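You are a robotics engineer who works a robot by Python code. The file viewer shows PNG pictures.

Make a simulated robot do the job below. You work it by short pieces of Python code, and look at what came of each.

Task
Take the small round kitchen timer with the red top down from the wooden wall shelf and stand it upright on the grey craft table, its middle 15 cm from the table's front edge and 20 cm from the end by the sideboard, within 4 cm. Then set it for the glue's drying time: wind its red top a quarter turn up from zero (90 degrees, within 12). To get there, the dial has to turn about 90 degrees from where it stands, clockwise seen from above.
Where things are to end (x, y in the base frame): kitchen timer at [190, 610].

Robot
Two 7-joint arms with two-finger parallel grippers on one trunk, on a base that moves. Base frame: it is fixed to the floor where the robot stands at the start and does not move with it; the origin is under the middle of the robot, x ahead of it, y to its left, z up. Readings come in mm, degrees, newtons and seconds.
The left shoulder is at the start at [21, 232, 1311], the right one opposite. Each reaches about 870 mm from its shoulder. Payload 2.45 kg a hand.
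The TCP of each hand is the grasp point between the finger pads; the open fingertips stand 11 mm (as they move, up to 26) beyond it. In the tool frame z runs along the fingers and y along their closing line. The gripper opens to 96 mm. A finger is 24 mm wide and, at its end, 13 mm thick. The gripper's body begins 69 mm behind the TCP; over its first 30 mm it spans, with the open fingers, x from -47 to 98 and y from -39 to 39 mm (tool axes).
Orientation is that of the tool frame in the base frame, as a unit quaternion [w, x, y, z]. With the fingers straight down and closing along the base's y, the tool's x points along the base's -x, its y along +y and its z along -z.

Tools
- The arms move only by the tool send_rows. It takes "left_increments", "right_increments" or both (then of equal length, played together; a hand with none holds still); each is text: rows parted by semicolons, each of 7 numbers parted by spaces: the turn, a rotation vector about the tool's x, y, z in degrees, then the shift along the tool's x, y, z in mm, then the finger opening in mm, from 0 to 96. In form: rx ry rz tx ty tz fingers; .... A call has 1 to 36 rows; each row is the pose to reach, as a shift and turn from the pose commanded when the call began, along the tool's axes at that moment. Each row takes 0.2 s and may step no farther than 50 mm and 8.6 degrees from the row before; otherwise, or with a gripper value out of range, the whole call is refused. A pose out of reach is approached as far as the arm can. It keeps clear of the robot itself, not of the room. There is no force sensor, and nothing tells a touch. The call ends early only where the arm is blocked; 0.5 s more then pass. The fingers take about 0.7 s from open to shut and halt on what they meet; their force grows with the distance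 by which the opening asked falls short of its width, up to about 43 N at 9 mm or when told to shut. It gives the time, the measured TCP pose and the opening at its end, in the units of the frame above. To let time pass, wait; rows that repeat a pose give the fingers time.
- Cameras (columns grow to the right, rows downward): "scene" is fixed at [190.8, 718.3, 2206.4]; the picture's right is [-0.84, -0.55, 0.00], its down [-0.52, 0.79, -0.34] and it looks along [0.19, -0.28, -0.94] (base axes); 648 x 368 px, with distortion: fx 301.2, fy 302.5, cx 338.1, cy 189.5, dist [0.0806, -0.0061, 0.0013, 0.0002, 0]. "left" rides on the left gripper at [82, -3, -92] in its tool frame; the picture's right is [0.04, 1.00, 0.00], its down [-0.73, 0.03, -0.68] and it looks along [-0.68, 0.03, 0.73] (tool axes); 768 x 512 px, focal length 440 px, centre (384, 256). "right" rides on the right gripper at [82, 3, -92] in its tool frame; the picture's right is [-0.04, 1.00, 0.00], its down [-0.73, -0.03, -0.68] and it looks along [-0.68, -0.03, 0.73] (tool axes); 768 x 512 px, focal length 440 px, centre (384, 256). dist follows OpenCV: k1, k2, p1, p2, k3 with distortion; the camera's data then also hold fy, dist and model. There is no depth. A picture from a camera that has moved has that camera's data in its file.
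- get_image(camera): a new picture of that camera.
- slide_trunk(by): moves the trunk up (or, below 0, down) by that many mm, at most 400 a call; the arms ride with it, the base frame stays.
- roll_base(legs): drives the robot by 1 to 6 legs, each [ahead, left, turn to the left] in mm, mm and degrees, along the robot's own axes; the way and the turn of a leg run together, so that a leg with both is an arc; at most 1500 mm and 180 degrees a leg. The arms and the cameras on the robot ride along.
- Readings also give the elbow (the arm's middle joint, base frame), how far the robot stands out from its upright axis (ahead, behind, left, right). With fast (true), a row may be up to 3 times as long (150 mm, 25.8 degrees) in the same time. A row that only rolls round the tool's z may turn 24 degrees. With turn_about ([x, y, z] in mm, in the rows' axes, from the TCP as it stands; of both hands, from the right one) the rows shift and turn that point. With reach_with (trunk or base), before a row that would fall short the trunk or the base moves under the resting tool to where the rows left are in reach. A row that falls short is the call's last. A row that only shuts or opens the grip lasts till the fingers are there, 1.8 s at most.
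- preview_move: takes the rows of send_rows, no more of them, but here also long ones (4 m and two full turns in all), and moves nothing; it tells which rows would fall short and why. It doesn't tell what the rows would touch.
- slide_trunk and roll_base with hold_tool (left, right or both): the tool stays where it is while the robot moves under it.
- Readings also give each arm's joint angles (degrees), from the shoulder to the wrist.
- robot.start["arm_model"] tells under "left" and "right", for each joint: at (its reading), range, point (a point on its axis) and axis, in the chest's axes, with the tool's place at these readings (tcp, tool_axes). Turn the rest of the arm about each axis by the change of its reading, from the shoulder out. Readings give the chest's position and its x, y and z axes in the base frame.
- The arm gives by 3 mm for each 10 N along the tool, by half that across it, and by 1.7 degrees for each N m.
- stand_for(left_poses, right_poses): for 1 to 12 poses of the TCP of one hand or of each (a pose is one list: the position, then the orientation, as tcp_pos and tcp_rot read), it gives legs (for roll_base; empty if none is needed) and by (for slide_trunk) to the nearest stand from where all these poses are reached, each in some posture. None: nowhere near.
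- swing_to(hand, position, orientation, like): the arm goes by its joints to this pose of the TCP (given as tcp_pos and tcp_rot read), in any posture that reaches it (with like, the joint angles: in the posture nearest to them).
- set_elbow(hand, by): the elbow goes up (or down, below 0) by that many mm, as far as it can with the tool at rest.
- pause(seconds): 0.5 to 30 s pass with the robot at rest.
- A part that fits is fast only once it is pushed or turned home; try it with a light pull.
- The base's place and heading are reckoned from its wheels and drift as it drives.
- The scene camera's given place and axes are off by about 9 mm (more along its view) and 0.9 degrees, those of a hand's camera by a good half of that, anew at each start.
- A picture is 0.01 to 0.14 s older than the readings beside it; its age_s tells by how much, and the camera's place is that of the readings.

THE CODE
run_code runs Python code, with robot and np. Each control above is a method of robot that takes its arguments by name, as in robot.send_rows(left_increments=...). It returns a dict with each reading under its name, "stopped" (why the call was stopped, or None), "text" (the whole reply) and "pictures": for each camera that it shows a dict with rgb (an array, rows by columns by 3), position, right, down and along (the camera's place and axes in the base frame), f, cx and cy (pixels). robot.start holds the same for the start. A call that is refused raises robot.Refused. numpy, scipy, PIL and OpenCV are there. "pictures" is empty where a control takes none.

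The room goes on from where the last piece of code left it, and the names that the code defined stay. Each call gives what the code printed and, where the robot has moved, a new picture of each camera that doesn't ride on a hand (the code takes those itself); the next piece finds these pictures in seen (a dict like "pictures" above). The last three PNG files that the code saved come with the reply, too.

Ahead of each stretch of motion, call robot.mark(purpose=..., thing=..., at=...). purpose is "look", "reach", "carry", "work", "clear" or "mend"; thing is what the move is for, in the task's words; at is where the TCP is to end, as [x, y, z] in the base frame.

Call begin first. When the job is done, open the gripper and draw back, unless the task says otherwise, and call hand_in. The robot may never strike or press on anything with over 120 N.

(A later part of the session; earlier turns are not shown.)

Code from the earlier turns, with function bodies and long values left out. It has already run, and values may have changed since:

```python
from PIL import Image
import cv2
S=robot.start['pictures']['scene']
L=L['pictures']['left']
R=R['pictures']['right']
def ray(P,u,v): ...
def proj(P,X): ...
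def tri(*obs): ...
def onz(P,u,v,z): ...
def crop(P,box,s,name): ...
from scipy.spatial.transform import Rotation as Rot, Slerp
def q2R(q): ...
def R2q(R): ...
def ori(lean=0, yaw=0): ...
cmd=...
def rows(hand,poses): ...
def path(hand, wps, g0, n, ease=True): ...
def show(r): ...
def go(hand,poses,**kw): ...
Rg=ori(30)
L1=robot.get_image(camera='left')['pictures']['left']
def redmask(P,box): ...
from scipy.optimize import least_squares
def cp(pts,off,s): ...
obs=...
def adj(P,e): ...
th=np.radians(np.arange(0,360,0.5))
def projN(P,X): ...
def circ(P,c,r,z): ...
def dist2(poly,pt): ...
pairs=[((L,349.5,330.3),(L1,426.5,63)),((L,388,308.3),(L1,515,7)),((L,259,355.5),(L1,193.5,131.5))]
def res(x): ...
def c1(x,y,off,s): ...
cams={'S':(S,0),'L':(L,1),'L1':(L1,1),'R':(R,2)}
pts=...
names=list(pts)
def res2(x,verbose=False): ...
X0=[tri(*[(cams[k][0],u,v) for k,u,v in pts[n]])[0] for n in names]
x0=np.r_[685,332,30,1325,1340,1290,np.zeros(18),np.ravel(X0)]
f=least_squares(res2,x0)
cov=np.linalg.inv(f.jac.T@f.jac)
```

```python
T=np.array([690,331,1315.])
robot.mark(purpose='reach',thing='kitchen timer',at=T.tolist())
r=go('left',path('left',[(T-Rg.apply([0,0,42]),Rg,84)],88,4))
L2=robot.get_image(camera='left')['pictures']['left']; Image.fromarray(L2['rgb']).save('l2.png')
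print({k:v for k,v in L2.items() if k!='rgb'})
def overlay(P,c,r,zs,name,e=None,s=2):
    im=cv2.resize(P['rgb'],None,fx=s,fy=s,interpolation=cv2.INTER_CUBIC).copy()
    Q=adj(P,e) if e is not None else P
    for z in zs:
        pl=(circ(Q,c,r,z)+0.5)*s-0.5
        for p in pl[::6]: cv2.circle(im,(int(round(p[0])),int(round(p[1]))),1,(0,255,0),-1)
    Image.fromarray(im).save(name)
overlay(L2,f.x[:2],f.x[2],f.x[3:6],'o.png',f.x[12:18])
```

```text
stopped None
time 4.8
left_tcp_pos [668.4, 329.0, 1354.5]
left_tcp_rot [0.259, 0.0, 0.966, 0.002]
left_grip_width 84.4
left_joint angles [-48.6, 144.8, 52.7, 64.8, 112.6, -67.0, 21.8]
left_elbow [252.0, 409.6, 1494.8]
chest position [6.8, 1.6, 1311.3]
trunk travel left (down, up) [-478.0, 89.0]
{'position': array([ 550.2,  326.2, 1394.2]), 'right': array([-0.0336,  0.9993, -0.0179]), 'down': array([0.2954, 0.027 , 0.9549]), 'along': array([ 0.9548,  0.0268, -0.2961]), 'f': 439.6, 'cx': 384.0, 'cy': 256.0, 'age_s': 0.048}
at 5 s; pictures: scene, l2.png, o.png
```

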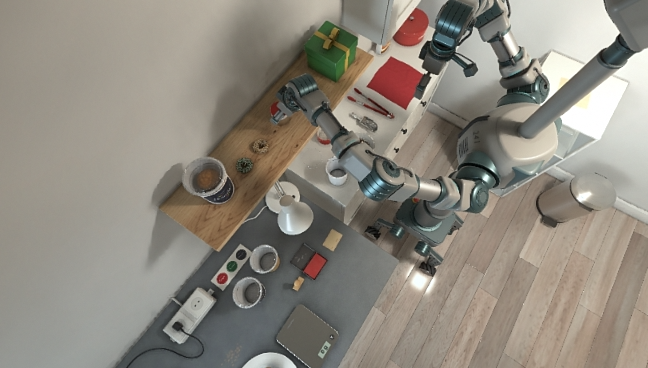

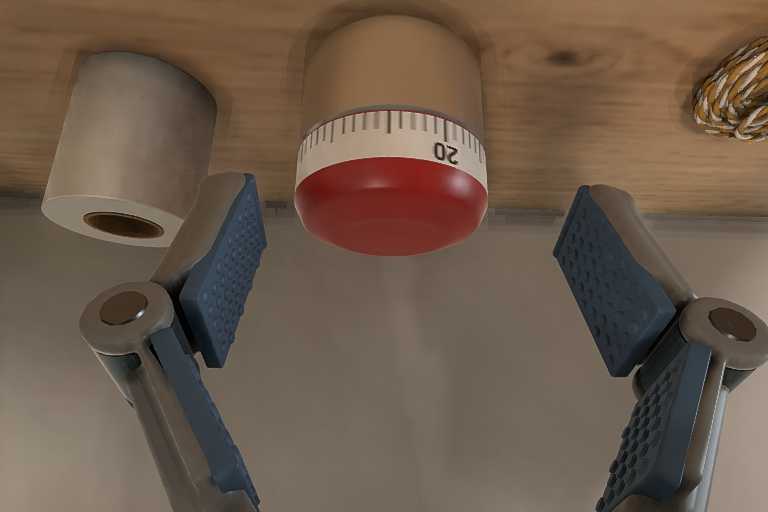

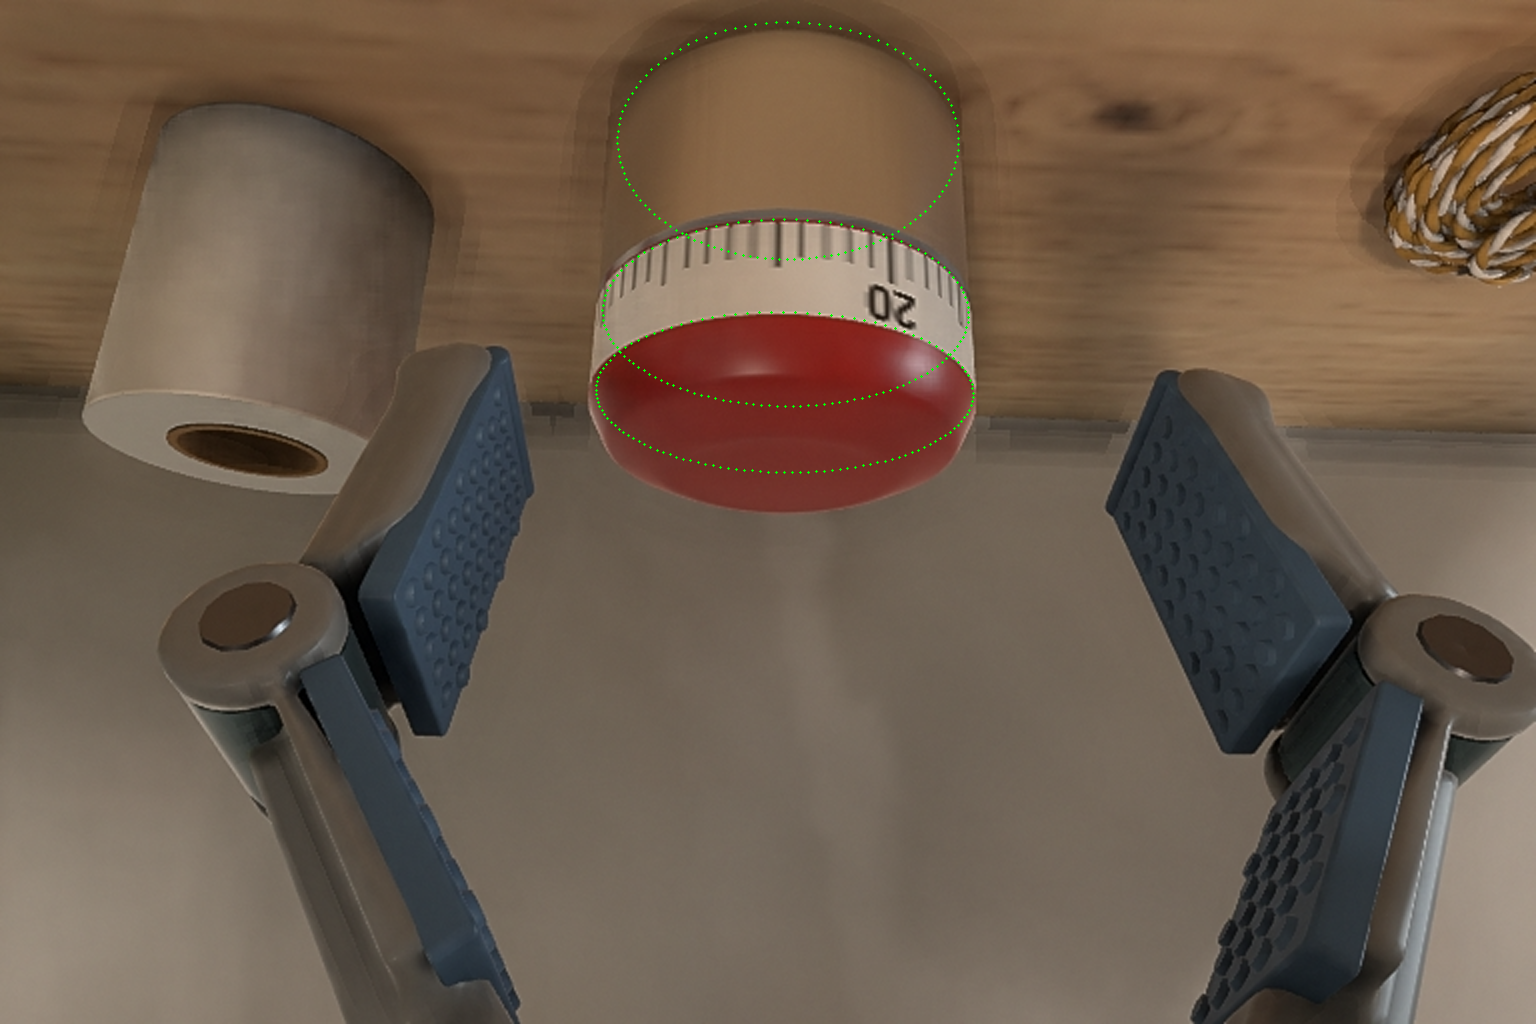

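```python
r2=r
def toolpts(rd,X): return np.array(rd['left_tcp_pos'])+q2R(rd['left_tcp_rot']).apply(X)
h=lambda x,y:(x/2-0.5,y/2-0.5)
fing={'tipn':(h(505,350),h(1160,372)),'tipf':(h(533,492),h(1107,510)),'bkf':(h(443,733),h(1226,751)),'bkn':(h(395,597),h(1318,620)),'pin':(h(247,615),h(1465,648))}
cams['L2']=(L2,1)
pts['n20'].append(('L2',*h(892,307))); pts['knot2'].append(('L2',*h(1124,116))); pts['roll'].append(('L2',*h(247,450)))
obs+= [(L2,0,[h(*p) for p in [(780,221),(690,235),(640,259),(605,295),(860,229),(920,251),(962,290)]]),
       (L2,1,[h(*p) for p in [(780,313),(690,323),(630,346),(596,378),(860,319),(930,342),(970,378)]]),
       (L2,2,[h(*p) for p in [(780,30),(700,44),(650,74),(860,41),(920,73)]])]
def res3(x,verbose=False):
    g=x[-7:]; out=list(res2(x[:-7],verbose)); A=adj(L2,x[12:18])
    a,zt,zb,dy,px,py,pz=g; w=84.4/2+dy
    M={'tipn':(a,w,zt),'tipf':(-a,w,zt),'bkf':(-a,w,zb),'bkn':(a,w,zb),'pin':(px,py,pz)}
    for k,(ul,ur) in fing.items():
        X=np.array(M[k])
        for sgn,u in ((-1,ul),(1,ur)):
            d=proj(A,toolpts(r2,X*[1,sgn,1]))-u; out+=list(d/2.0)
            if verbose: print(k,sgn,d.round(1))
    out+=[(a-11.5)/1,(dy-0.8)/1,(px-14)/3,(zt-15)/3]
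    return np.array(out)
f3=least_squares(res3,np.r_[f.x,11.5,15,-22,0.8,14,55,-25])
print(f3.x[:6].round(1)); print(f3.x[6:24].reshape(3,6).round(2)); print(f3.x[-7:].round(1),f3.cost)
for n,X in zip(names,f3.x[24:-7].reshape(-1,3)): print(n,X.round(1))
cov=np.linalg.inv(f3.jac.T@f3.jac); print(np.sqrt(np.diag(cov))[:6].round(1))
_=res3(f3.x,True)
```

```text
[ 693.1  323.3   30.7 1317.7 1331.9 1284.1]
[[-1.7  -1.6  -5.11  0.04  0.33 -0.52]
 [-8.85  0.72  9.22  0.31 -0.04 -0.02]
 [-0.03  1.26 -2.13 -0.08 -0.    0.26]]
[ 11.9  12.4 -31.    2.   13.6  55.8 -35.3] 38.59255166962248
n20 [ 662.6  336.5 1330.3]
knot2 [ 678.   379.4 1283.5]
knot1 [ 581.   380.4 1284.1]
roll [ 704.2  231.4 1337.8]
lampdot [632.  437.7 792.2]
tabback [787.5 402.6 758.3]
sideb [795.6 336.4 814.5]
lampcap [ 513.8  546.4 1209.5]
ramekin [681.8  85.5 856. ]
tong [ 713.6 -178.1  835.6]
[2.1 0.3 0.3 1.8 1.7 1.9]
n20 L [ 0.  -0.1]
n20 L1 [-0.7  0.1]
n20 S [-0.  -0.2]
n20 L2 [ 0.5 -0.1]
knot2 L [-1.1  0.1]
knot2 L1 [-1.  -0.4]
knot2 S [-0.2 -0. ]
knot2 L2 [1.  0.4]
knot1 L [ 0.2 -0.2]
knot1 S [-0.  -0.3]
roll L [ 0.6 -0.3]
roll L1 [-1.6 -0.3]
roll R [0.  0.5]
roll S [-0.1  0.4]
roll L2 [0.9 0.2]
lampdot L [-0.3  0.8]
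lampdot R [ 0.  -0.3]
lampdot S [0.2 0.3]
tabback L [ 0.4 -1.2]
tabback R [-0.3  1.2]
sideb L [-0.1  0.3]
sideb R [ 0.1 -0.3]
lampcap S [0. 0.]
lampcap L [-0.   0.1]
ramekin S [ 0.1 -0.2]
ramekin L [0.1 1.1]
ramekin R [ 0.1 -1.1]
tong L [ 0.  -0.1]
tong R [-0.   0.1]
tipn -1 [-2.  -0.2]
tipn 1 [3.1 0.5]
tipf -1 [-2.7 -2.8]
tipf 1 [ 2.8 -2.6]
bkf -1 [2.8 1.8]
bkf 1 [-3.2  2.3]
bkn -1 [ 0.9 -0.8]
bkn 1 [-2.3  0.7]
pin -1 [ 0.1 -0.2]
pin 1 [0.1 0.2]
at 5 s; pictures: none, as the robot has not moved
```

```python
eL=f3.x[12:18]; eS=f3.x[6:12]; eR=f3.x[18:24]
cmd['left']=(cmd['left'][0]+[-1.2,-2,3],cmd['left'][1])
T=np.array([692,323.5,1316.])
robot.mark(purpose='reach',thing='kitchen timer',at=T.tolist())
pp=path('left',[(T-Rg.apply([0,0,20]),Rg,84),(T,Rg,84)],84,4)+[(T,Rg,52)]
r=go('left',pp); r3=r
L3=robot.get_image(camera='left')['pictures']['left']
overlay(L3,f3.x[:2],f3.x[2],f3.x[3:6],'o.png',eL)
```

```text
stopped None
time 6.6
left_tcp_pos [691.7, 325.4, 1314.5]
left_tcp_rot [0.259, 0.0, 0.966, 0.001]
left_grip_width 62.3
left_joint angles [-54.8, 146.4, 54.7, 61.2, 110.8, -64.1, 21.3]
left_elbow [274.9, 402.6, 1468.2]
chest position [5.9, 1.8, 1309.8]
trunk travel left (down, up) [-478.0, 89.0]
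at 7 s; pictures: scene, o.png
```

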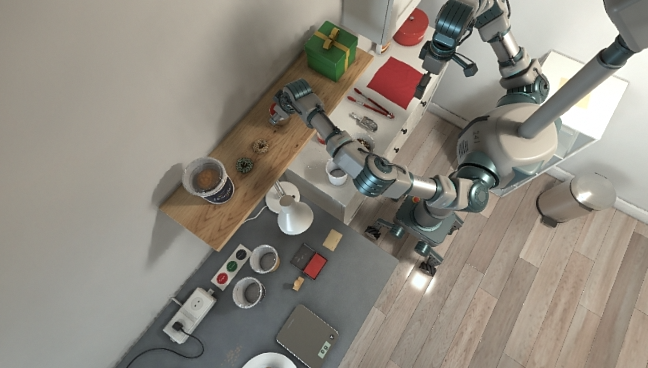

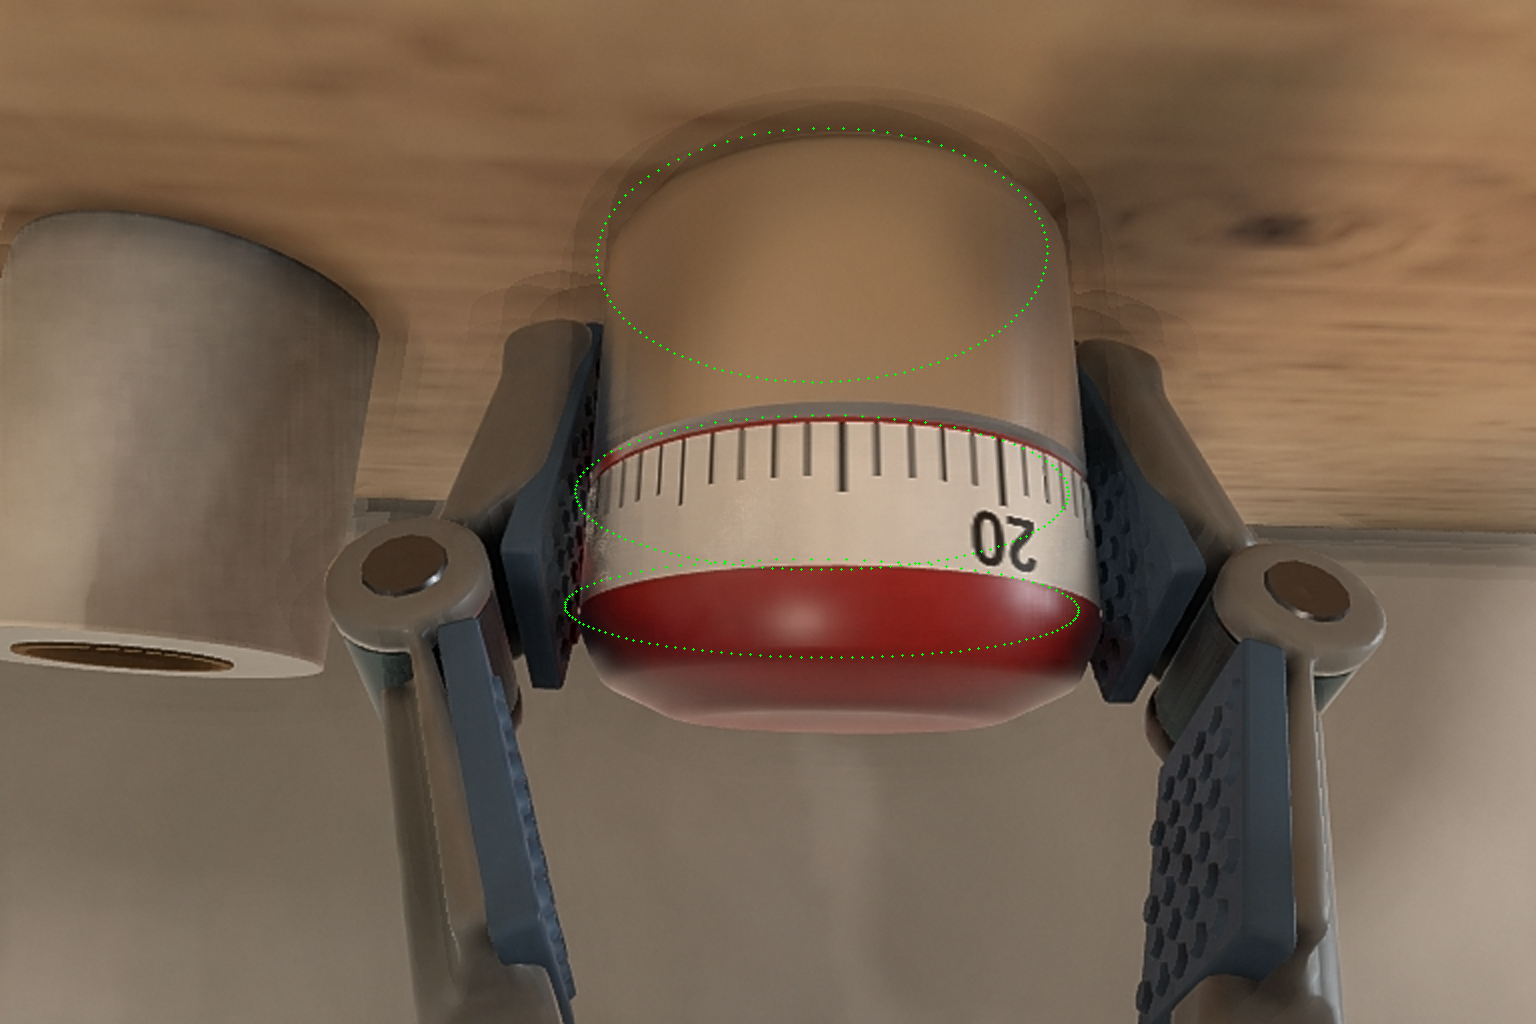

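```python
psi=45
Rp=ori(30,psi)
wps=[([680,324,1345],Rg,52),([610,326,1366],Rg,52),([500,338,1365],ori(30,3),52),([375,385,1305],ori(30,14),52),([255,505,1110],ori(30,32),52),([190,610,865],Rp,52)]
pp=path('left',wps,52,29)
print(np.array([p[0] for p in pp]).round(0).tolist())
pv=robot.preview_move(left_increments=rows('left',pp))['text']; print(pv)
if 'every row is in reach' in pv:
    robot.mark(purpose='carry',thing='kitchen timer',at=[190,610,788])
    r=go('left',pp); r4=r
    L4=robot.get_image(camera='left')['pictures']['left']; Image.fromarray(L4['rgb']).resize((1536,1024),Image.BICUBIC).save('l4.png')
```

```text
[[688.0, 324.0, 1329.0], [682.0, 324.0, 1343.0], [669.0, 324.0, 1355.0], [648.0, 325.0, 1362.0], [620.0, 326.0, 1365.0], [589.0, 327.0, 1367.0], [557.0, 329.0, 1369.0], [525.0, 333.0, 1368.0], [491.0, 340.0, 1363.0], [457.0, 350.0, 1353.0], [422.0, 362.0, 1337.0], [389.0, 377.0, 1316.0], [360.0, 395.0, 1291.0], [334.0, 413.0, 1263.0], [312.0, 433.0, 1233.0], [293.0, 454.0, 1201.0], [277.0, 473.0, 1167.0], [263.0, 493.0, 1133.0], [252.0, 510.0, 1100.0], [241.0, 526.0, 1067.0], [232.0, 541.0, 1035.0], [224.0, 554.0, 1005.0], [216.0, 566.0, 977.0], [210.0, 576.0, 952.0], [205.0, 585.0, 929.0], [200.0, 593.0, 908.0], [196.0, 600.0, 891.0], [193.0, 606.0, 876.0], [190.0, 610.0, 865.0]]
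left hand would fall short: row 17, 18, 19 (row 17: joint 4 at its end (1 is at the shoulder); short by 42.0 mm and 3.0 degrees; another posture of the arm reaches the last pose; with reach_with the robot looks for a place from which the rows are in reach)
at 7 s; pictures: scene
```

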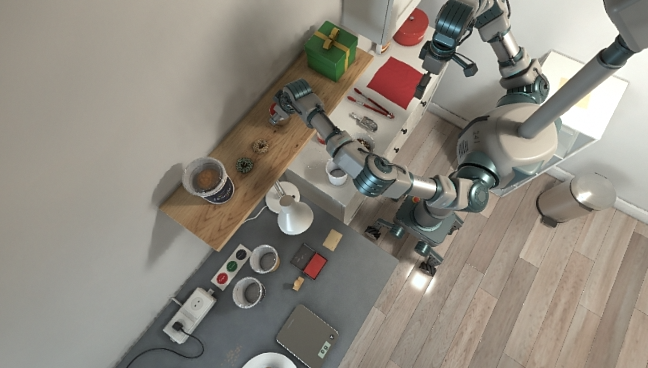

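```python
SA=adj(S,eS); LA=adj(L,eL)
X,_=tri((SA,295.3,217.5),(LA,545,92)); print('shade',X,_, 'radius',17.8/301*np.linalg.norm(X-S['position']),57/440*np.linalg.norm(X-L['position']))
for wps in (
 [([680,324,1345],Rg,52),([610,328,1366],Rg,52),([500,365,1372],ori(30,5),52),([370,480,1345],ori(30,18),52),([260,590,1210],ori(30,32),52),([205,620,1030],ori(30,41),52),([190,610,865],Rp,52)],
 [([680,324,1345],Rg,52),([610,328,1366],Rg,52),([500,365,1372],ori(30,5),52),([370,490,1350],ori(30,18),52),([255,620,1220],ori(30,32),52),([200,645,1030],ori(30,41),52),([190,610,865],Rp,52)]):
    pp=path('left',wps,52,31)
    P=np.array([p[0] for p in pp]); print('clear',np.linalg.norm(P-X,axis=1).min(),np.linalg.norm(P-[513,546,1200],axis=1).min())
    W=np.array([p[0]-p[1].apply([0,0,207]) for p in pp]); print(np.linalg.norm(W-[21,232,1311],axis=1).round(0))
    print(robot.preview_move(left_increments=rows('left',pp))['text'])
```

```text
shade [ 476.7  564.3 1106.5] [1.5, 1.5] radius 67.81958934089448 79.17853789781901
clear 241.21211663273297 213.77241839143016
[604. 603. 596. 580. 558. 533. 509. 486. 464. 445. 428. 413. 400. 388. 377. 367. 358. 350. 345. 343. 342. 344. 349. 356. 364. 374. 383. 393. 402. 410. 416.]
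every row is in reach
clear 253.92030815013763 215.0906791023306
[604. 603. 595. 579. 555. 530. 505. 482. 461. 442. 427. 415. 405. 397. 390. 385. 380. 376. 373. 371. 369. 370. 372. 375. 380. 386. 392. 399. 405. 411. 416.]
every row is in reach
at 7 s; pictures: scene
```

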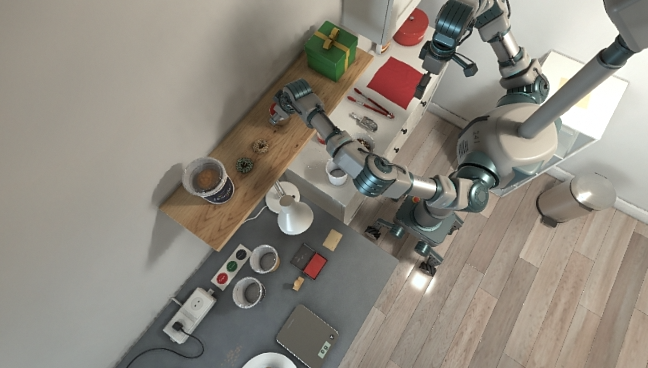

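```python
wps=[([680,324,1345],Rg,52),([610,328,1366],Rg,52),([500,365,1372],ori(30,5),52),([370,480,1345],ori(30,18),52),([260,590,1210],ori(30,32),52),([205,620,1030],ori(30,41),52),([190,610,855],Rp,52)]
pp=path('left',wps,52,31)
robot.mark(purpose='carry',thing='kitchen timer',at=[190,610,788])
r=go('left',pp); r4=r
L4=robot.get_image(camera='left')['pictures']['left']; Image.fromarray(L4['rgb']).resize((1536,1024),Image.BICUBIC).save('l4.png')
```

```text
stopped None
time 13.8
left_tcp_pos [190.1, 612.1, 854.2]
left_tcp_rot [0.238, -0.369, 0.893, 0.098]
left_grip_width 62.3
left_joint angles [-38.7, 21.2, 42.8, 111.9, 29.3, -62.7, 20.3]
left_elbow [-162.3, 374.7, 1051.8]
chest position [3.3, 4.2, 1310.3]
trunk travel left (down, up) [-478.0, 89.0]
at 14 s; pictures: scene, l4.png
```

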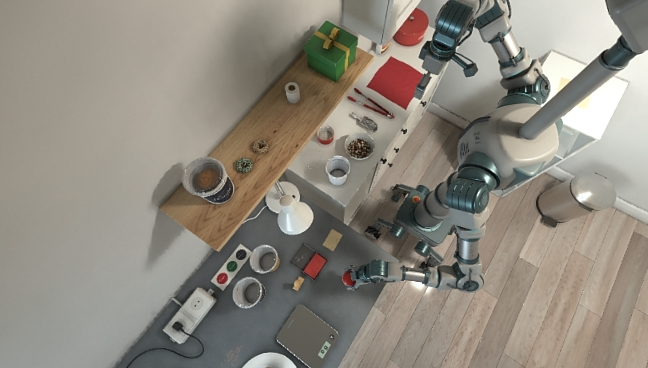

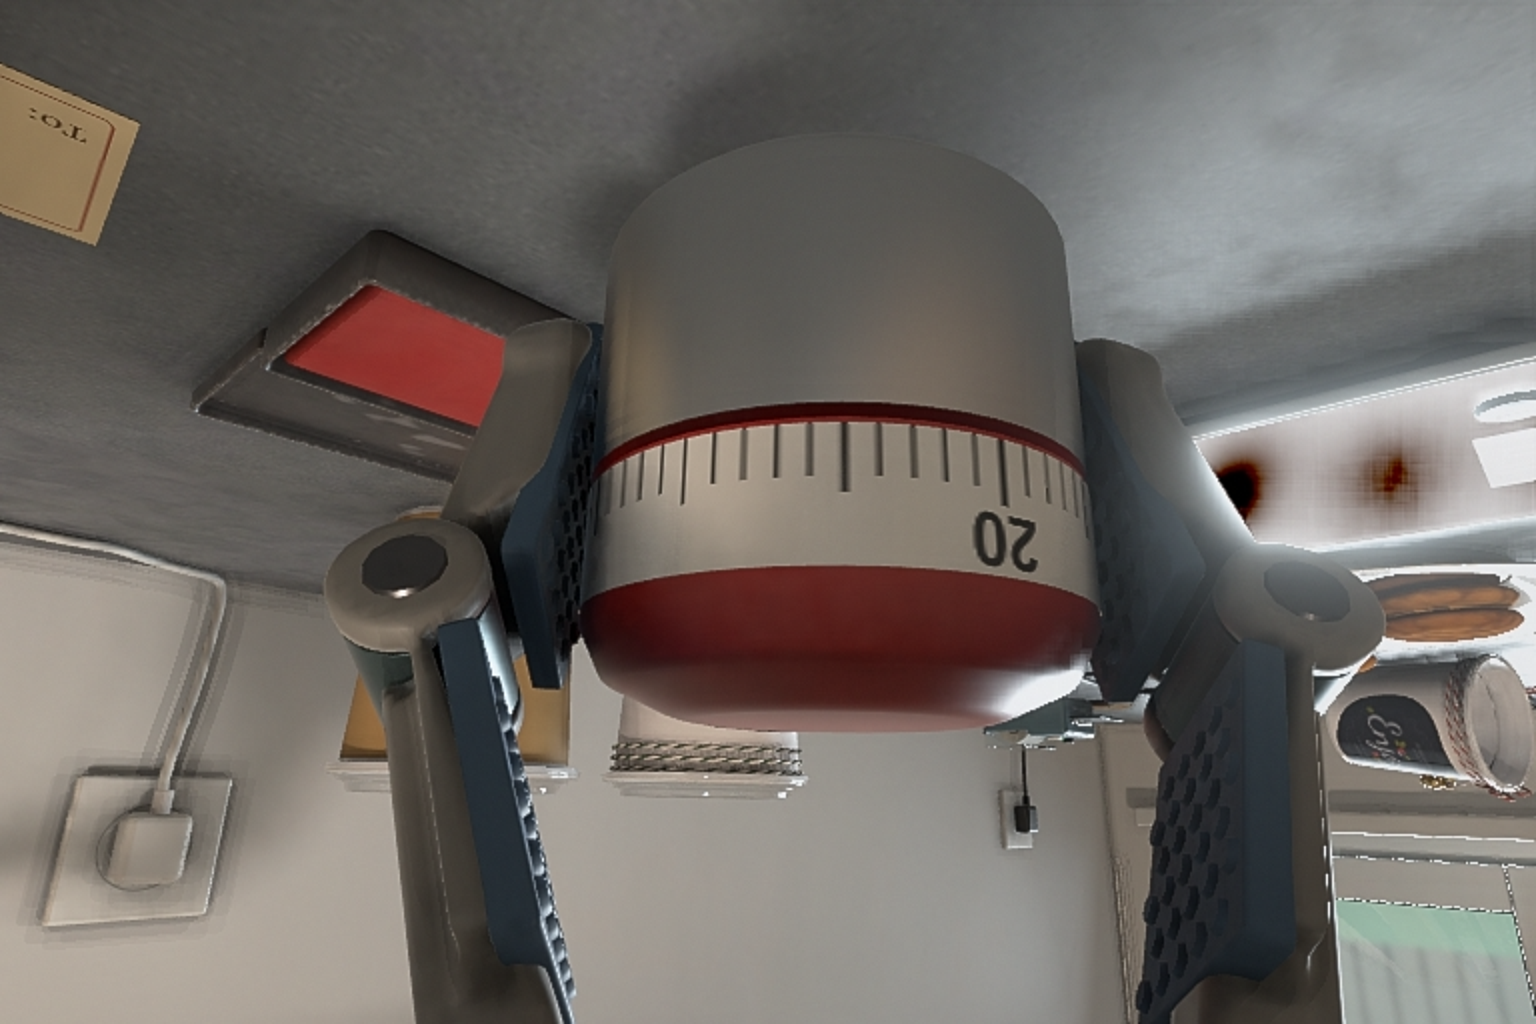

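```python
cams['L4']=(L4,1)
Xold=f3.x[24:-7].reshape(-1,3)
new={'card1':[('L4',*h(139,123)),('S',*c1(440,488,(260,170),6))],
     'card2':[('L4',*h(97,245)),('S',*c1(376,448,(260,170),6))],
     'ink1':[('L4',*h(372,285)),('S',*c1(399,541,(260,170),6))],
     'ink2':[('L4',*h(285,360)),('S',*c1(339,495,(260,170),6))]}
A4=adj(L4,eL)
for n,o in new.items(): print(n,tri((A4,*o[0][1:]),(SA,*o[1][1:])))
pts.update(new); names=list(pts)
X0=np.vstack([Xold]+[tri((A4,*o[0][1:]),(SA,*o[1][1:]))[0] for o in new.values()])
def res4(x):
    X=x[24:-7].reshape(-1,3); i=names.index('card1')
    return np.r_[res3(x),(X[i,2]-X[i+1,2])/0.5,(X[i,2]-X[5,2])/3]
f4=least_squares(res4,np.r_[f3.x[:24],X0.ravel(),f3.x[-7:]])
print(f4.x[:6].round(1)); print(f4.x[6:24].reshape(3,6).round(2)); print(f4.cost)
sd=np.sqrt(np.diag(np.linalg.inv(f4.jac.T@f4.jac)))
for n,X,s in zip(names,f4.x[24:-7].reshape(-1,3),sd[24:-7].reshape(-1,3)): print(n,X.round(1),s.round(1))
# timer in the tool frame
def fit_tool(P,rd,ob,e,x0,fixr=None):
    A=adj(P,e)
    def rs(x):
        out=[]
        for k,pp in ob:
            pl=circ(A,x[:2],x[2],x[3+k]); out+=[dist2(pl,np.array(p)) for p in pp]
        out.append((x[2]-fixr)/0.1)
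        return out
    g=least_squares(rs,x0); return g.x,np.abs(g.fun).max()
ob=[(0,[h(*p) for p in [(845,421),(714,433),(640,457),(1004,437),(1065,464)]]),
    (1,[h(*p) for p in [(845,565),(700,573),(620,589),(583,612),(1000,575),(1070,592),(1100,615)]]),
    (2,[h(*p) for p in [(845,133),(740,148),(660,186),(950,148),(1020,184)]])]
x,m=fit_tool(L4,r4,ob,f4.x[12:18],np.r_[190,612,31,857,871,823],31.0); print(x.round(1),m, 'rel',(x[:2]-r4['left_tcp_pos'][:2]).round(1),(x[3:]-r4['left_tcp_pos'][2]).round(1))
```

```text
card1 (array([322.6, 546.9, 762.8]), [0.1, 0.1])
card2 (array([382.4, 550.1, 763. ]), [1.0, 1.0])
ink1 (array([325.5, 599.1, 775.4]), [0.2, 0.2])
ink2 (array([383.8, 597.8, 776.3]), [1.2, 1.2])
[ 692.9  323.3   30.7 1317.8 1332.  1284.2]
[[-1.42 -1.81 -6.05  0.01  0.32 -0.48]
 [-8.86  0.74  9.04  0.33 -0.04 -0.02]
 [-0.12  1.21 -2.07 -0.07  0.04  0.28]]
39.30046535252412
n20 [ 662.4  336.5 1330.4] [2.2 0.4 1.9]
knot2 [ 677.8  379.4 1283.6] [2.1 0.7 1.9]
knot1 [ 580.8  380.4 1284.2] [2.2 1.1 2.1]
roll [ 703.9  231.4 1337.9] [2.  0.9 1.5]
lampdot [631.6 438.  792.6] [3.8 1.8 6.6]
tabback [784.7 402.  762.4] [3.7 2.3 3.7]
sideb [794.4 336.5 816.1] [7.1 2.3 9.8]
lampcap [ 513.9  546.6 1209.1] [2.7 1.5 4.1]
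ramekin [681.1  86.  856.9] [4.7 2.6 7.6]
tong [ 712.2 -176.9  837.4] [ 7.   6.4 10.8]
card1 [322.5 546.9 762.8] [3.1 1.2 2.2]
card2 [382.3 550.9 762.8] [3.8 1.2 2.2]
ink1 [325.6 598.8 775.3] [3.6 1.7 2.3]
ink2 [383.5 598.7 776.1] [3.7 1.6 2. ]
[191.8 614.3  31.  858.4 872.7 824.6] 1.5478751963739688 rel [1.7 2.2] [  4.2  18.5 -29.6]
at 14 s; pictures: none, as the robot has not moved
```

```python
robot.mark(purpose='carry',thing='kitchen timer',at=[189,608,791])
pp=[([189.7,609.5,842],Rp,52),([189.3,608.7,822],Rp,52),([189,608,805],Rp,52),([189,608,796],Rp,52),([189,608,791.5],Rp,52)]
r=go('left',pp); r5=r
L5=robot.get_image(camera='left')['pictures']['left']; Image.fromarray(L5['rgb']).resize((1536,1024),Image.BICUBIC).save('l5.png')
```

```text
stopped None
time 15.2
left_tcp_pos [189.3, 610.8, 794.2]
left_tcp_rot [0.239, -0.368, 0.893, 0.099]
left_grip_width 62.3
left_joint angles [-35.4, 19.1, 38.4, 102.3, 26.1, -54.1, 17.8]
left_elbow [-146.3, 363.7, 1036.7]
chest position [2.9, 3.4, 1310.0]
trunk travel left (down, up) [-478.0, 89.0]
at 15 s; pictures: scene, l5.png
```

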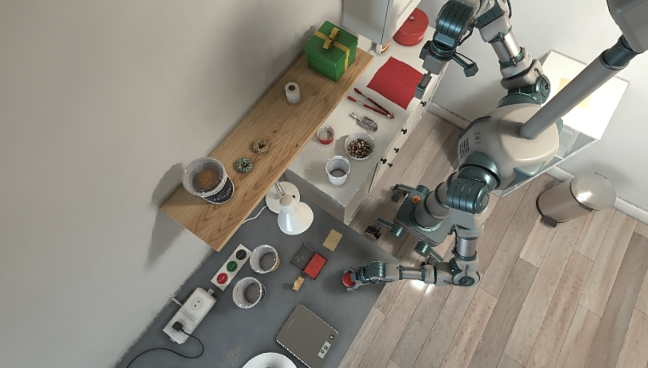

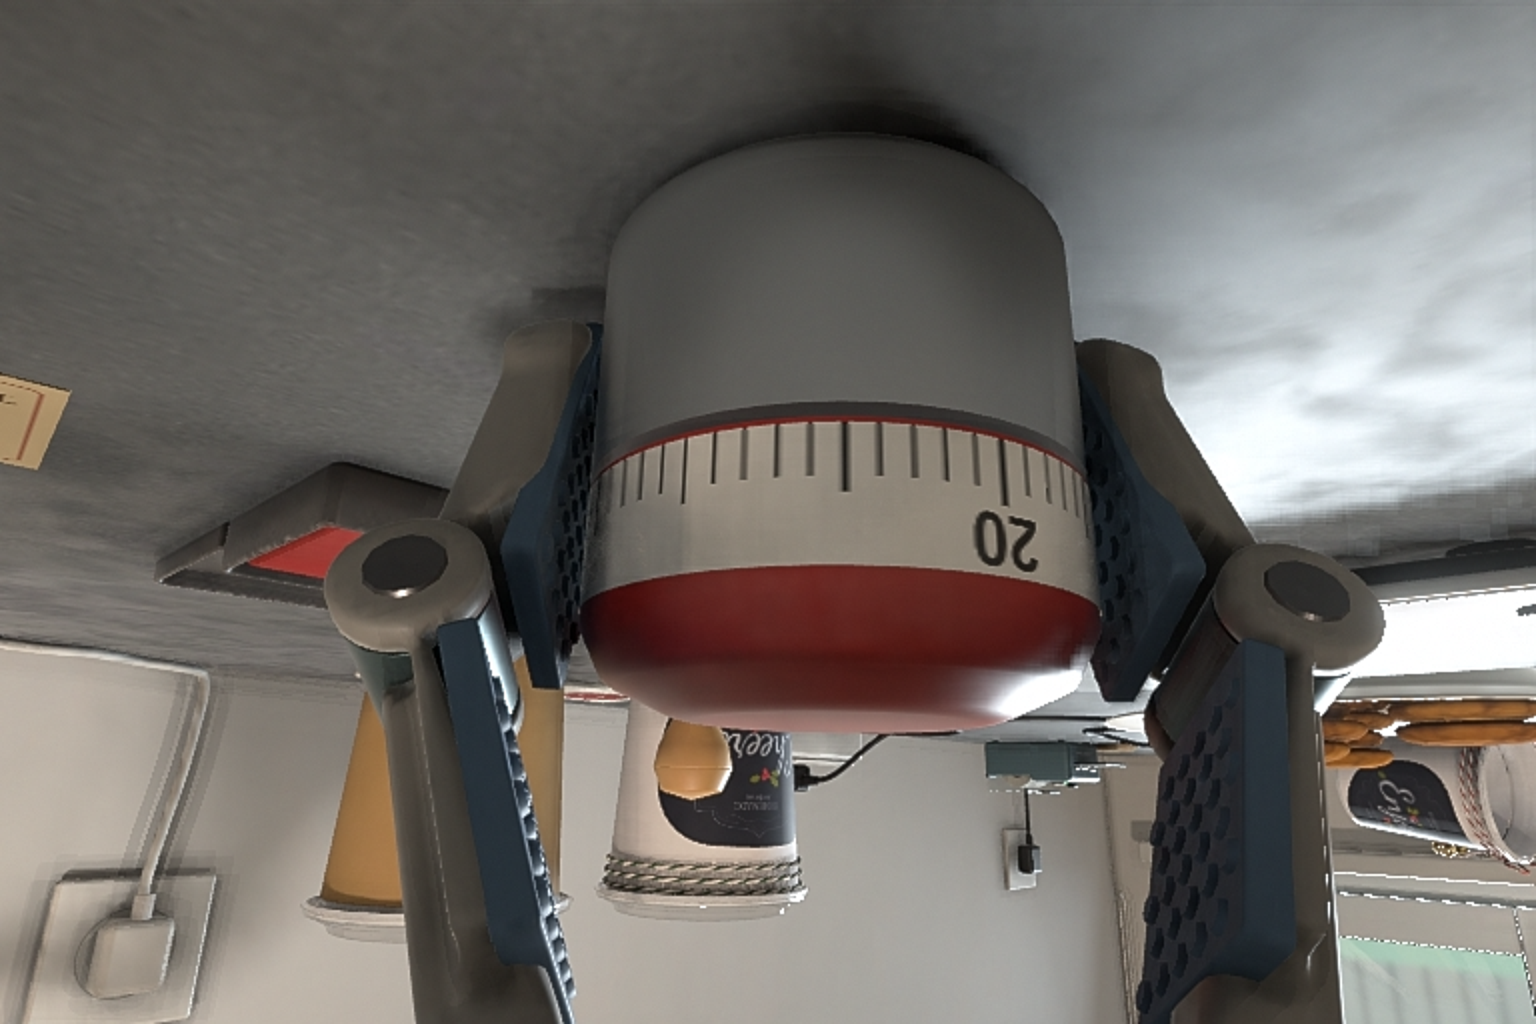

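```python
eL=f4.x[12:18]; eS=f4.x[6:12]
A5=adj(L5,eL); A4=adj(L4,eL); SA=adj(S,eS)
print(A4['position'],A5['position'])
for a,b,s in (((139,123),(70,391),(440,488)),((97,245),(37,470),(376,448))):
    print(tri((A4,*h(*a)),(A5,*h(*b))),tri((SA,*c1(*s,(260,170),6)),(A5,*h(*b))))
x,m=fit_tool(L5,r5,ob,eL,np.r_[190,612,31,797,811,763],31.0); print(x.round(1),m)
# pins: how far the fingertips advance as they close
def pinz(P,rd,u,v):
    o,d=ray(adj(P,eL),u,v); Rr=q2R(rd['left_tcp_rot']).inv(); o=Rr.apply(o-rd['left_tcp_pos']); d=Rr.apply(d)
    return (o+d*(13.6-o[0])/d[0]).round(1)
print(pinz(L,robot.start,76,329),pinz(L2,r2,*h(247,615)),pinz(L2,r2,*h(1465,648)),pinz(L3,r3,*h(404,565)),pinz(L3,r3,*h(1307,590)))
print(pinz(L3,r3,*h(597,324)),pinz(L2,r2,*h(505,350)),pinz(L,robot.start,225,184))
```

```text
[123.04422863 529.18157914 892.78299005] [120.8444067  526.76802567 831.68729918]
(array([326.3, 546.7, 760.4]), [0.5, 0.5]) (array([322.6, 546.6, 761.6]), [0.8, 0.8])
(array([384.9, 550.5, 761.5]), [0.7, 0.7]) (array([382.4, 549.7, 762.2]), [0.1, 0.1])
[189.8 611.8  31.  797.5 811.8 763.7] 1.4997935308486579
[ 13.6 -61.  -40.6] [ 13.6 -55.8 -35.4] [ 13.6  55.8 -35.3] [ 13.6 -43.  -29.1] [ 13.6  42.4 -29. ]
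[ 13.6 -31.6  15.1] [ 13.6 -42.9   9.7] [ 13.6 -47.8   4.4]
at 15 s; pictures: none, as the robot has not moved
```

```python
robot.mark(purpose='carry',thing='kitchen timer',at=[189,608,789])
pp=[([189,608,789],Rp,52)]
r=go('left',pp)
phi0=20
G=np.array([190.5,610,814.])
robot.mark(purpose='reach',thing="timer's red top",at=G.tolist())
p0=cmd['left'][0].copy()
pp=[(p0,Rp,80)]+path('left',[(G,ori(0,phi0),82)],80,7)
print(robot.preview_move(left_increments=rows('left',pp+[(G,ori(0,phi0-45),52),(G,ori(0,phi0-92),52)]))['text'])
r=go('left',pp); r6=r
L6=robot.get_image(camera='left')['pictures']['left']; Image.fromarray(L6['rgb']).resize((1536,1024),Image.BICUBIC).save('l6.png')
```

```text
stopped None
time 15.6
left_tcp_pos [189.3, 610.8, 794.2]
left_tcp_rot [0.239, -0.368, 0.893, 0.099]
left_grip_width 62.3
left_joint angles [-35.3, 19.2, 38.3, 102.1, 26.1, -54.1, 17.7]
left_elbow [-146.3, 363.7, 1036.7]
chest position [2.8, 2.4, 1309.6]
trunk travel left (down, up) [-478.0, 89.0]
every row is in reach
stopped None
time 18.3
left_tcp_pos [192.6, 613.2, 814.0]
left_tcp_rot [0.003, -0.175, 0.985, 0.001]
left_grip_width 80.8
left_joint angles [-33.9, 43.0, 30.6, 92.2, 51.3, -79.6, -0.5]
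left_elbow [-90.8, 478.0, 1098.4]
chest position [2.7, 4.3, 1310.4]
trunk travel left (down, up) [-478.0, 89.0]
at 18 s; pictures: scene, l6.png
```

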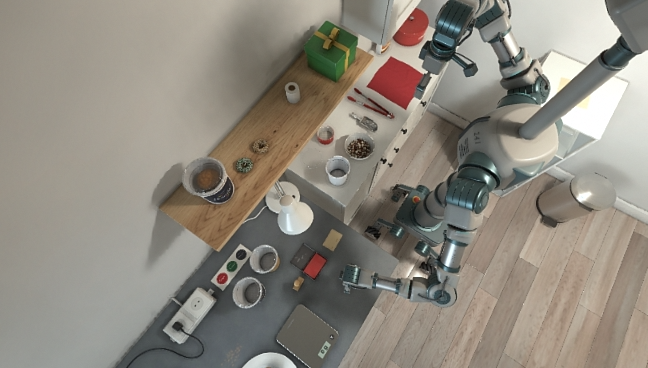

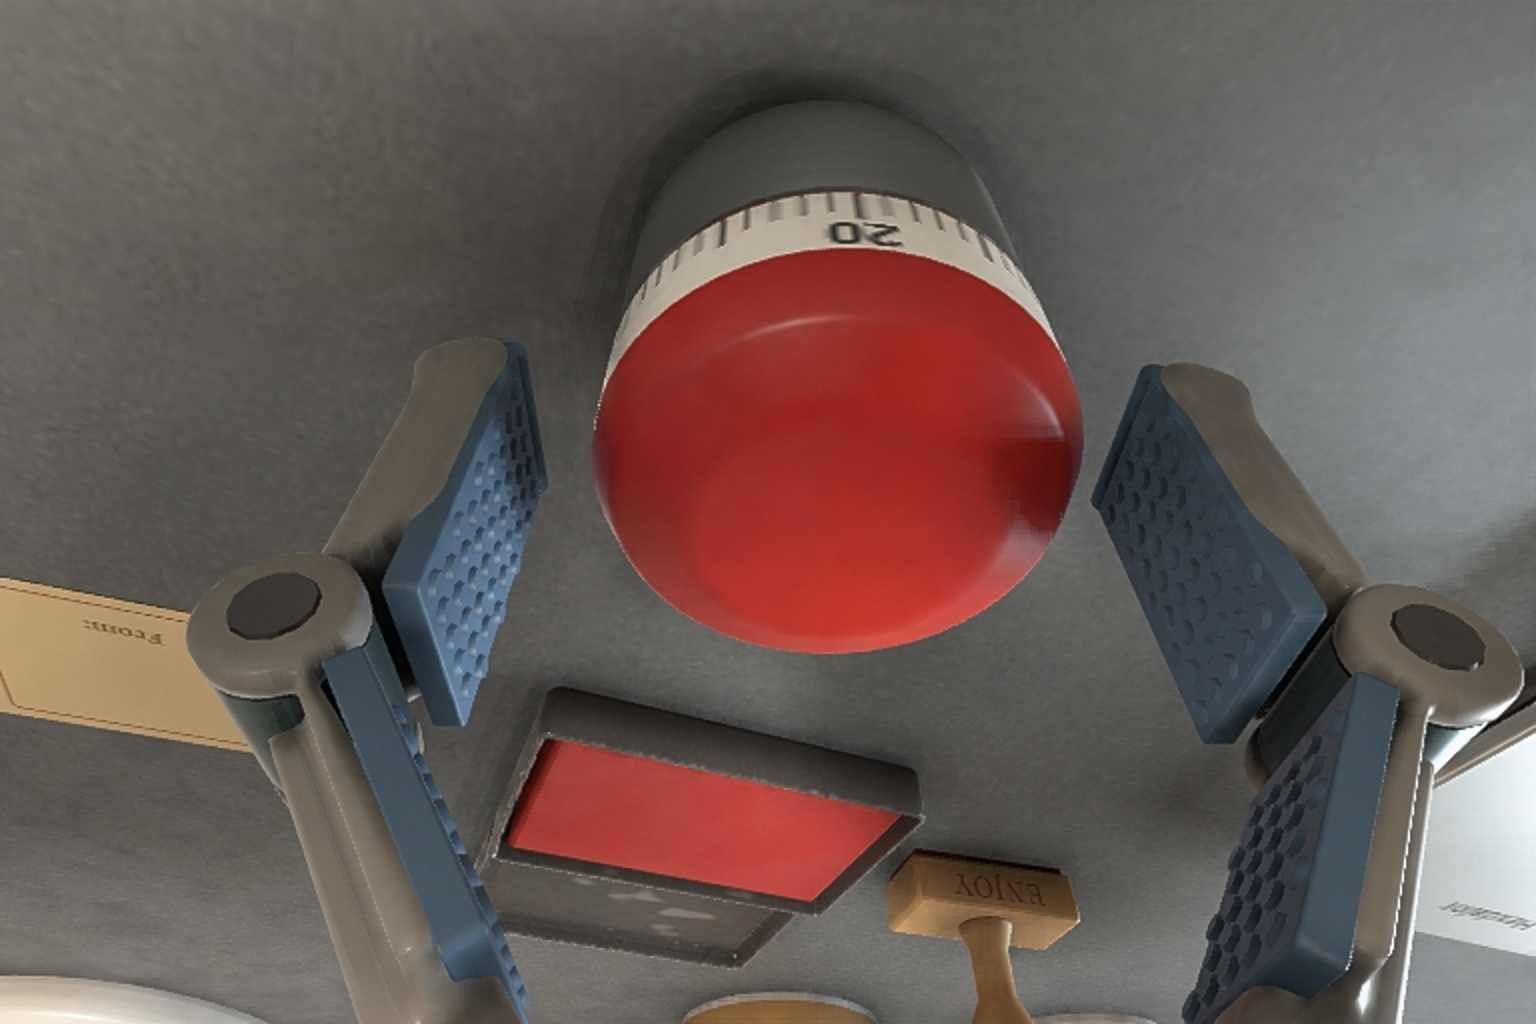

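```python
def toolcam(P,rd,e):
    A=adj(P,e); Ri=q2R(rd['left_tcp_rot']).inv(); Q=dict(A)
    F=np.diag([-1.,1,-1])  # hand frame with z up: x away from the camera, y left
    Q['position']=F@Ri.apply(A['position']-rd['left_tcp_pos'])
    for k in ('right','down','along'): Q[k]=F@Ri.apply(A[k])
    return Q
ob6=[(0,[h(*p) for p in [(850,191),(780,198),(722,219),(665,260),(632,305),(930,205),(985,233),(1020,272)]]),
     (1,[h(*p) for p in [(850,248),(770,256),(700,285),(640,335),(605,395),(930,260),(1000,293),(1050,345)]]),
     (2,[h(*p) for p in [(840,99),(780,106),(720,132),(670,180),(900,110),(950,145)]])]
Q6=toolcam(L6,r6,eL); print(Q6['position'])
def fitQ(Q,ob,x0,rfix=31.0):
    def rs(x):
        out=[]
        for k,pp in ob:
            pl=circ(Q,x[:2],x[2],x[3+k]); out+=[dist2(pl,np.array(p)) for p in pp]
        out+=[(x[2]-rfix)/0.05,(x[4]-x[3]-14.3)/0.3,(x[3]-x[5]-33.8)/1]
        return out
    g=least_squares(rs,x0); return g.x,np.abs(g.fun).max()
x6,m=fitQ(Q6,ob6,np.r_[0,0,31,-17,-3,-51]); print(x6.round(1),m)
def onx(Q,u,v,ax,val):
    o,d=ray(Q,u,v); return (o+d*(val-o[ax])/d[ax]).round(1)
for nm,p,y in (('tipn',(520,345),-42),('tipf',(547,483),-42),('tipn',(1143,367),42),('tipf',(1092,502),42)):
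    print(nm,onx(Q6,*h(*p),1,y),onx(Q6,*h(*p),0,-11.9 if nm=='tipn' else 11.9))
print(onx(Q6,*h(274,605),0,-13.6),onx(Q6,*h(1437,636),0,-13.6))
im=cv2.resize(L6['rgb'],None,fx=2,fy=2,interpolation=cv2.INTER_CUBIC).copy()
for z in x6[3:]:
    for p in ((circ(Q6,x6[:2],x6[2],z)+.5)*2-.5)[::6]: cv2.circle(im,(int(round(p[0])),int(round(p[1]))),1,(0,255,0),-1)
Image.fromarray(im[:760,400:1250]).save('o.png')
```

```text
[-75.93340666 -12.0615988   87.19852337]
[ -2.6  -0.8  31.  -16.6  -1.9 -50.2] 1.9654177932448338
tipn [-14.1 -42.  -11.1] [-11.9 -43.1 -14.7]
tipf [ 10.4 -42.  -12.4] [ 11.9 -42.5 -14.1]
tipn [-10.8  42.  -16.1] [-11.9  41.1 -14.3]
tipf [ 14.1  42.  -15.9] [ 11.9  40.7 -13.4]
[-13.6 -55.2  33.5] [-13.6  53.5  33.6]
at 18 s; pictures: o.png
```

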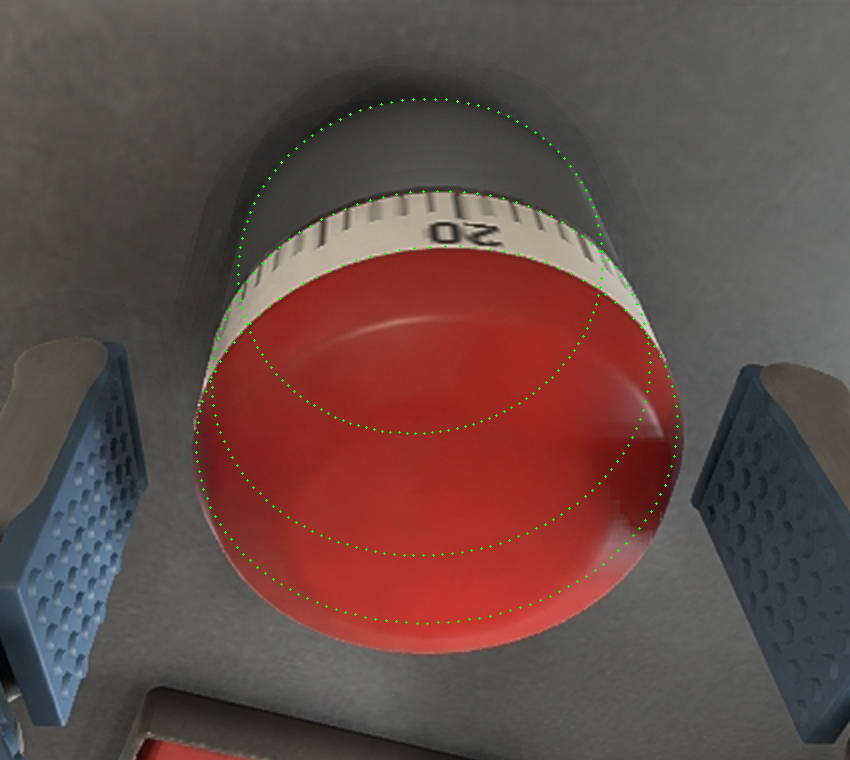

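```python
Rw=ori(0,phi0)
G2=G+Rot.from_euler('z',phi0,degrees=True).apply([-2.6,0,6])
robot.mark(purpose='reach',thing="timer's red top",at=G2.tolist())
r=go('left',[(G2,Rw,76),(G2,Rw,52)]); r7=r
L7=robot.get_image(camera='left')['pictures']['left']; Image.fromarray(L7['rgb']).resize((1536,1024),Image.BICUBIC).save('l7.png')
```

```text
stopped None
time 19.0
left_tcp_pos [188.5, 610.9, 820.4]
left_tcp_rot [0.003, -0.175, 0.985, 0.0]
left_grip_width 61.6
left_joint angles [-35.0, 42.9, 31.7, 93.6, 51.7, -80.3, -0.1]
left_elbow [-98.3, 479.4, 1098.9]
chest position [2.6, 4.3, 1310.4]
trunk travel left (down, up) [-478.0, 89.0]
at 19 s; pictures: scene, l7.png
```

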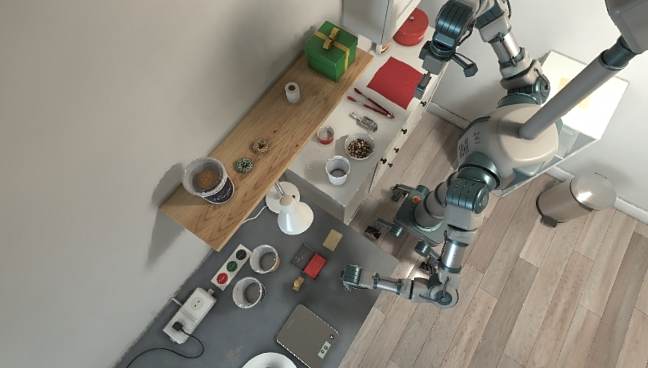

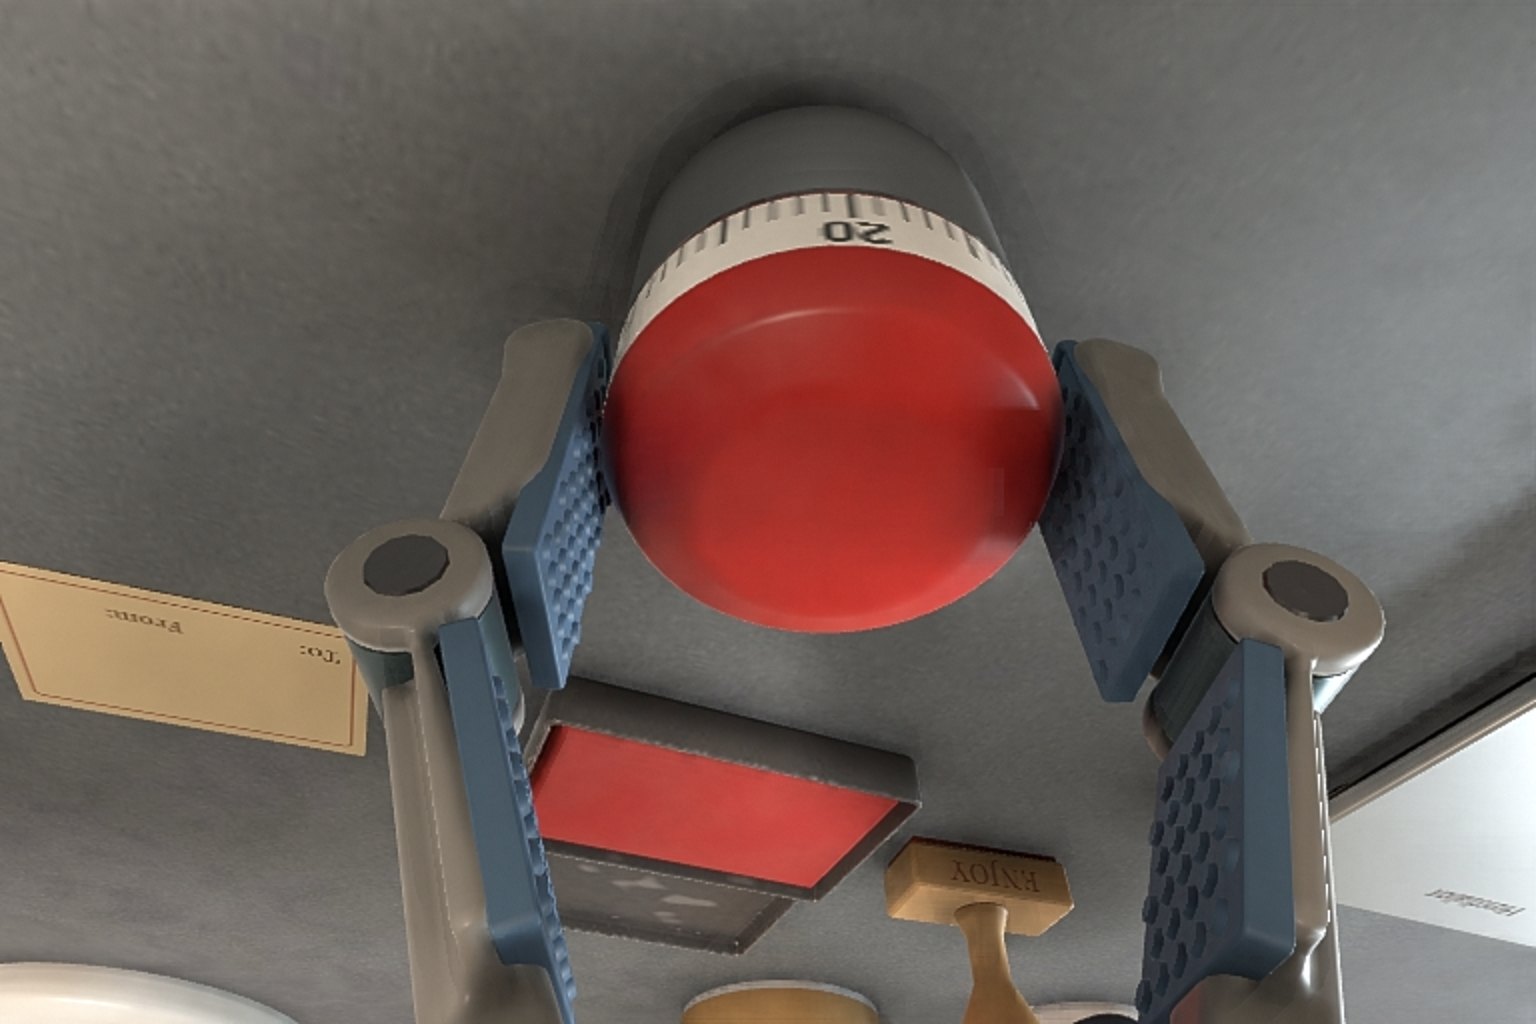

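```python
G3=G2+[0,0,-3.5]
robot.mark(purpose='work',thing="timer's red top",at=G3.tolist())
pp=[(G3,Rw,52)]+[(G3,ori(0,phi0-a),52) for a in (5,14,26,39,52,65,77,86,91)]
r=go('left',pp); r8=r
L8=robot.get_image(camera='left')['pictures']['left']; Image.fromarray(L8['rgb']).resize((1536,1024),Image.BICUBIC).save('l8.png')
```

```text
stopped None
time 21.4
left_tcp_pos [191.0, 612.4, 819.6]
left_tcp_rot [-0.001, 0.581, 0.814, 0.0]
left_grip_width 61.6
left_joint angles [-45.9, 58.0, 23.2, 92.6, 64.7, -65.6, -81.7]
left_elbow [-83.6, 528.2, 1170.5]
chest position [3.2, 3.0, 1309.8]
trunk travel left (down, up) [-478.0, 89.0]
at 22 s; pictures: scene, l8.png
```

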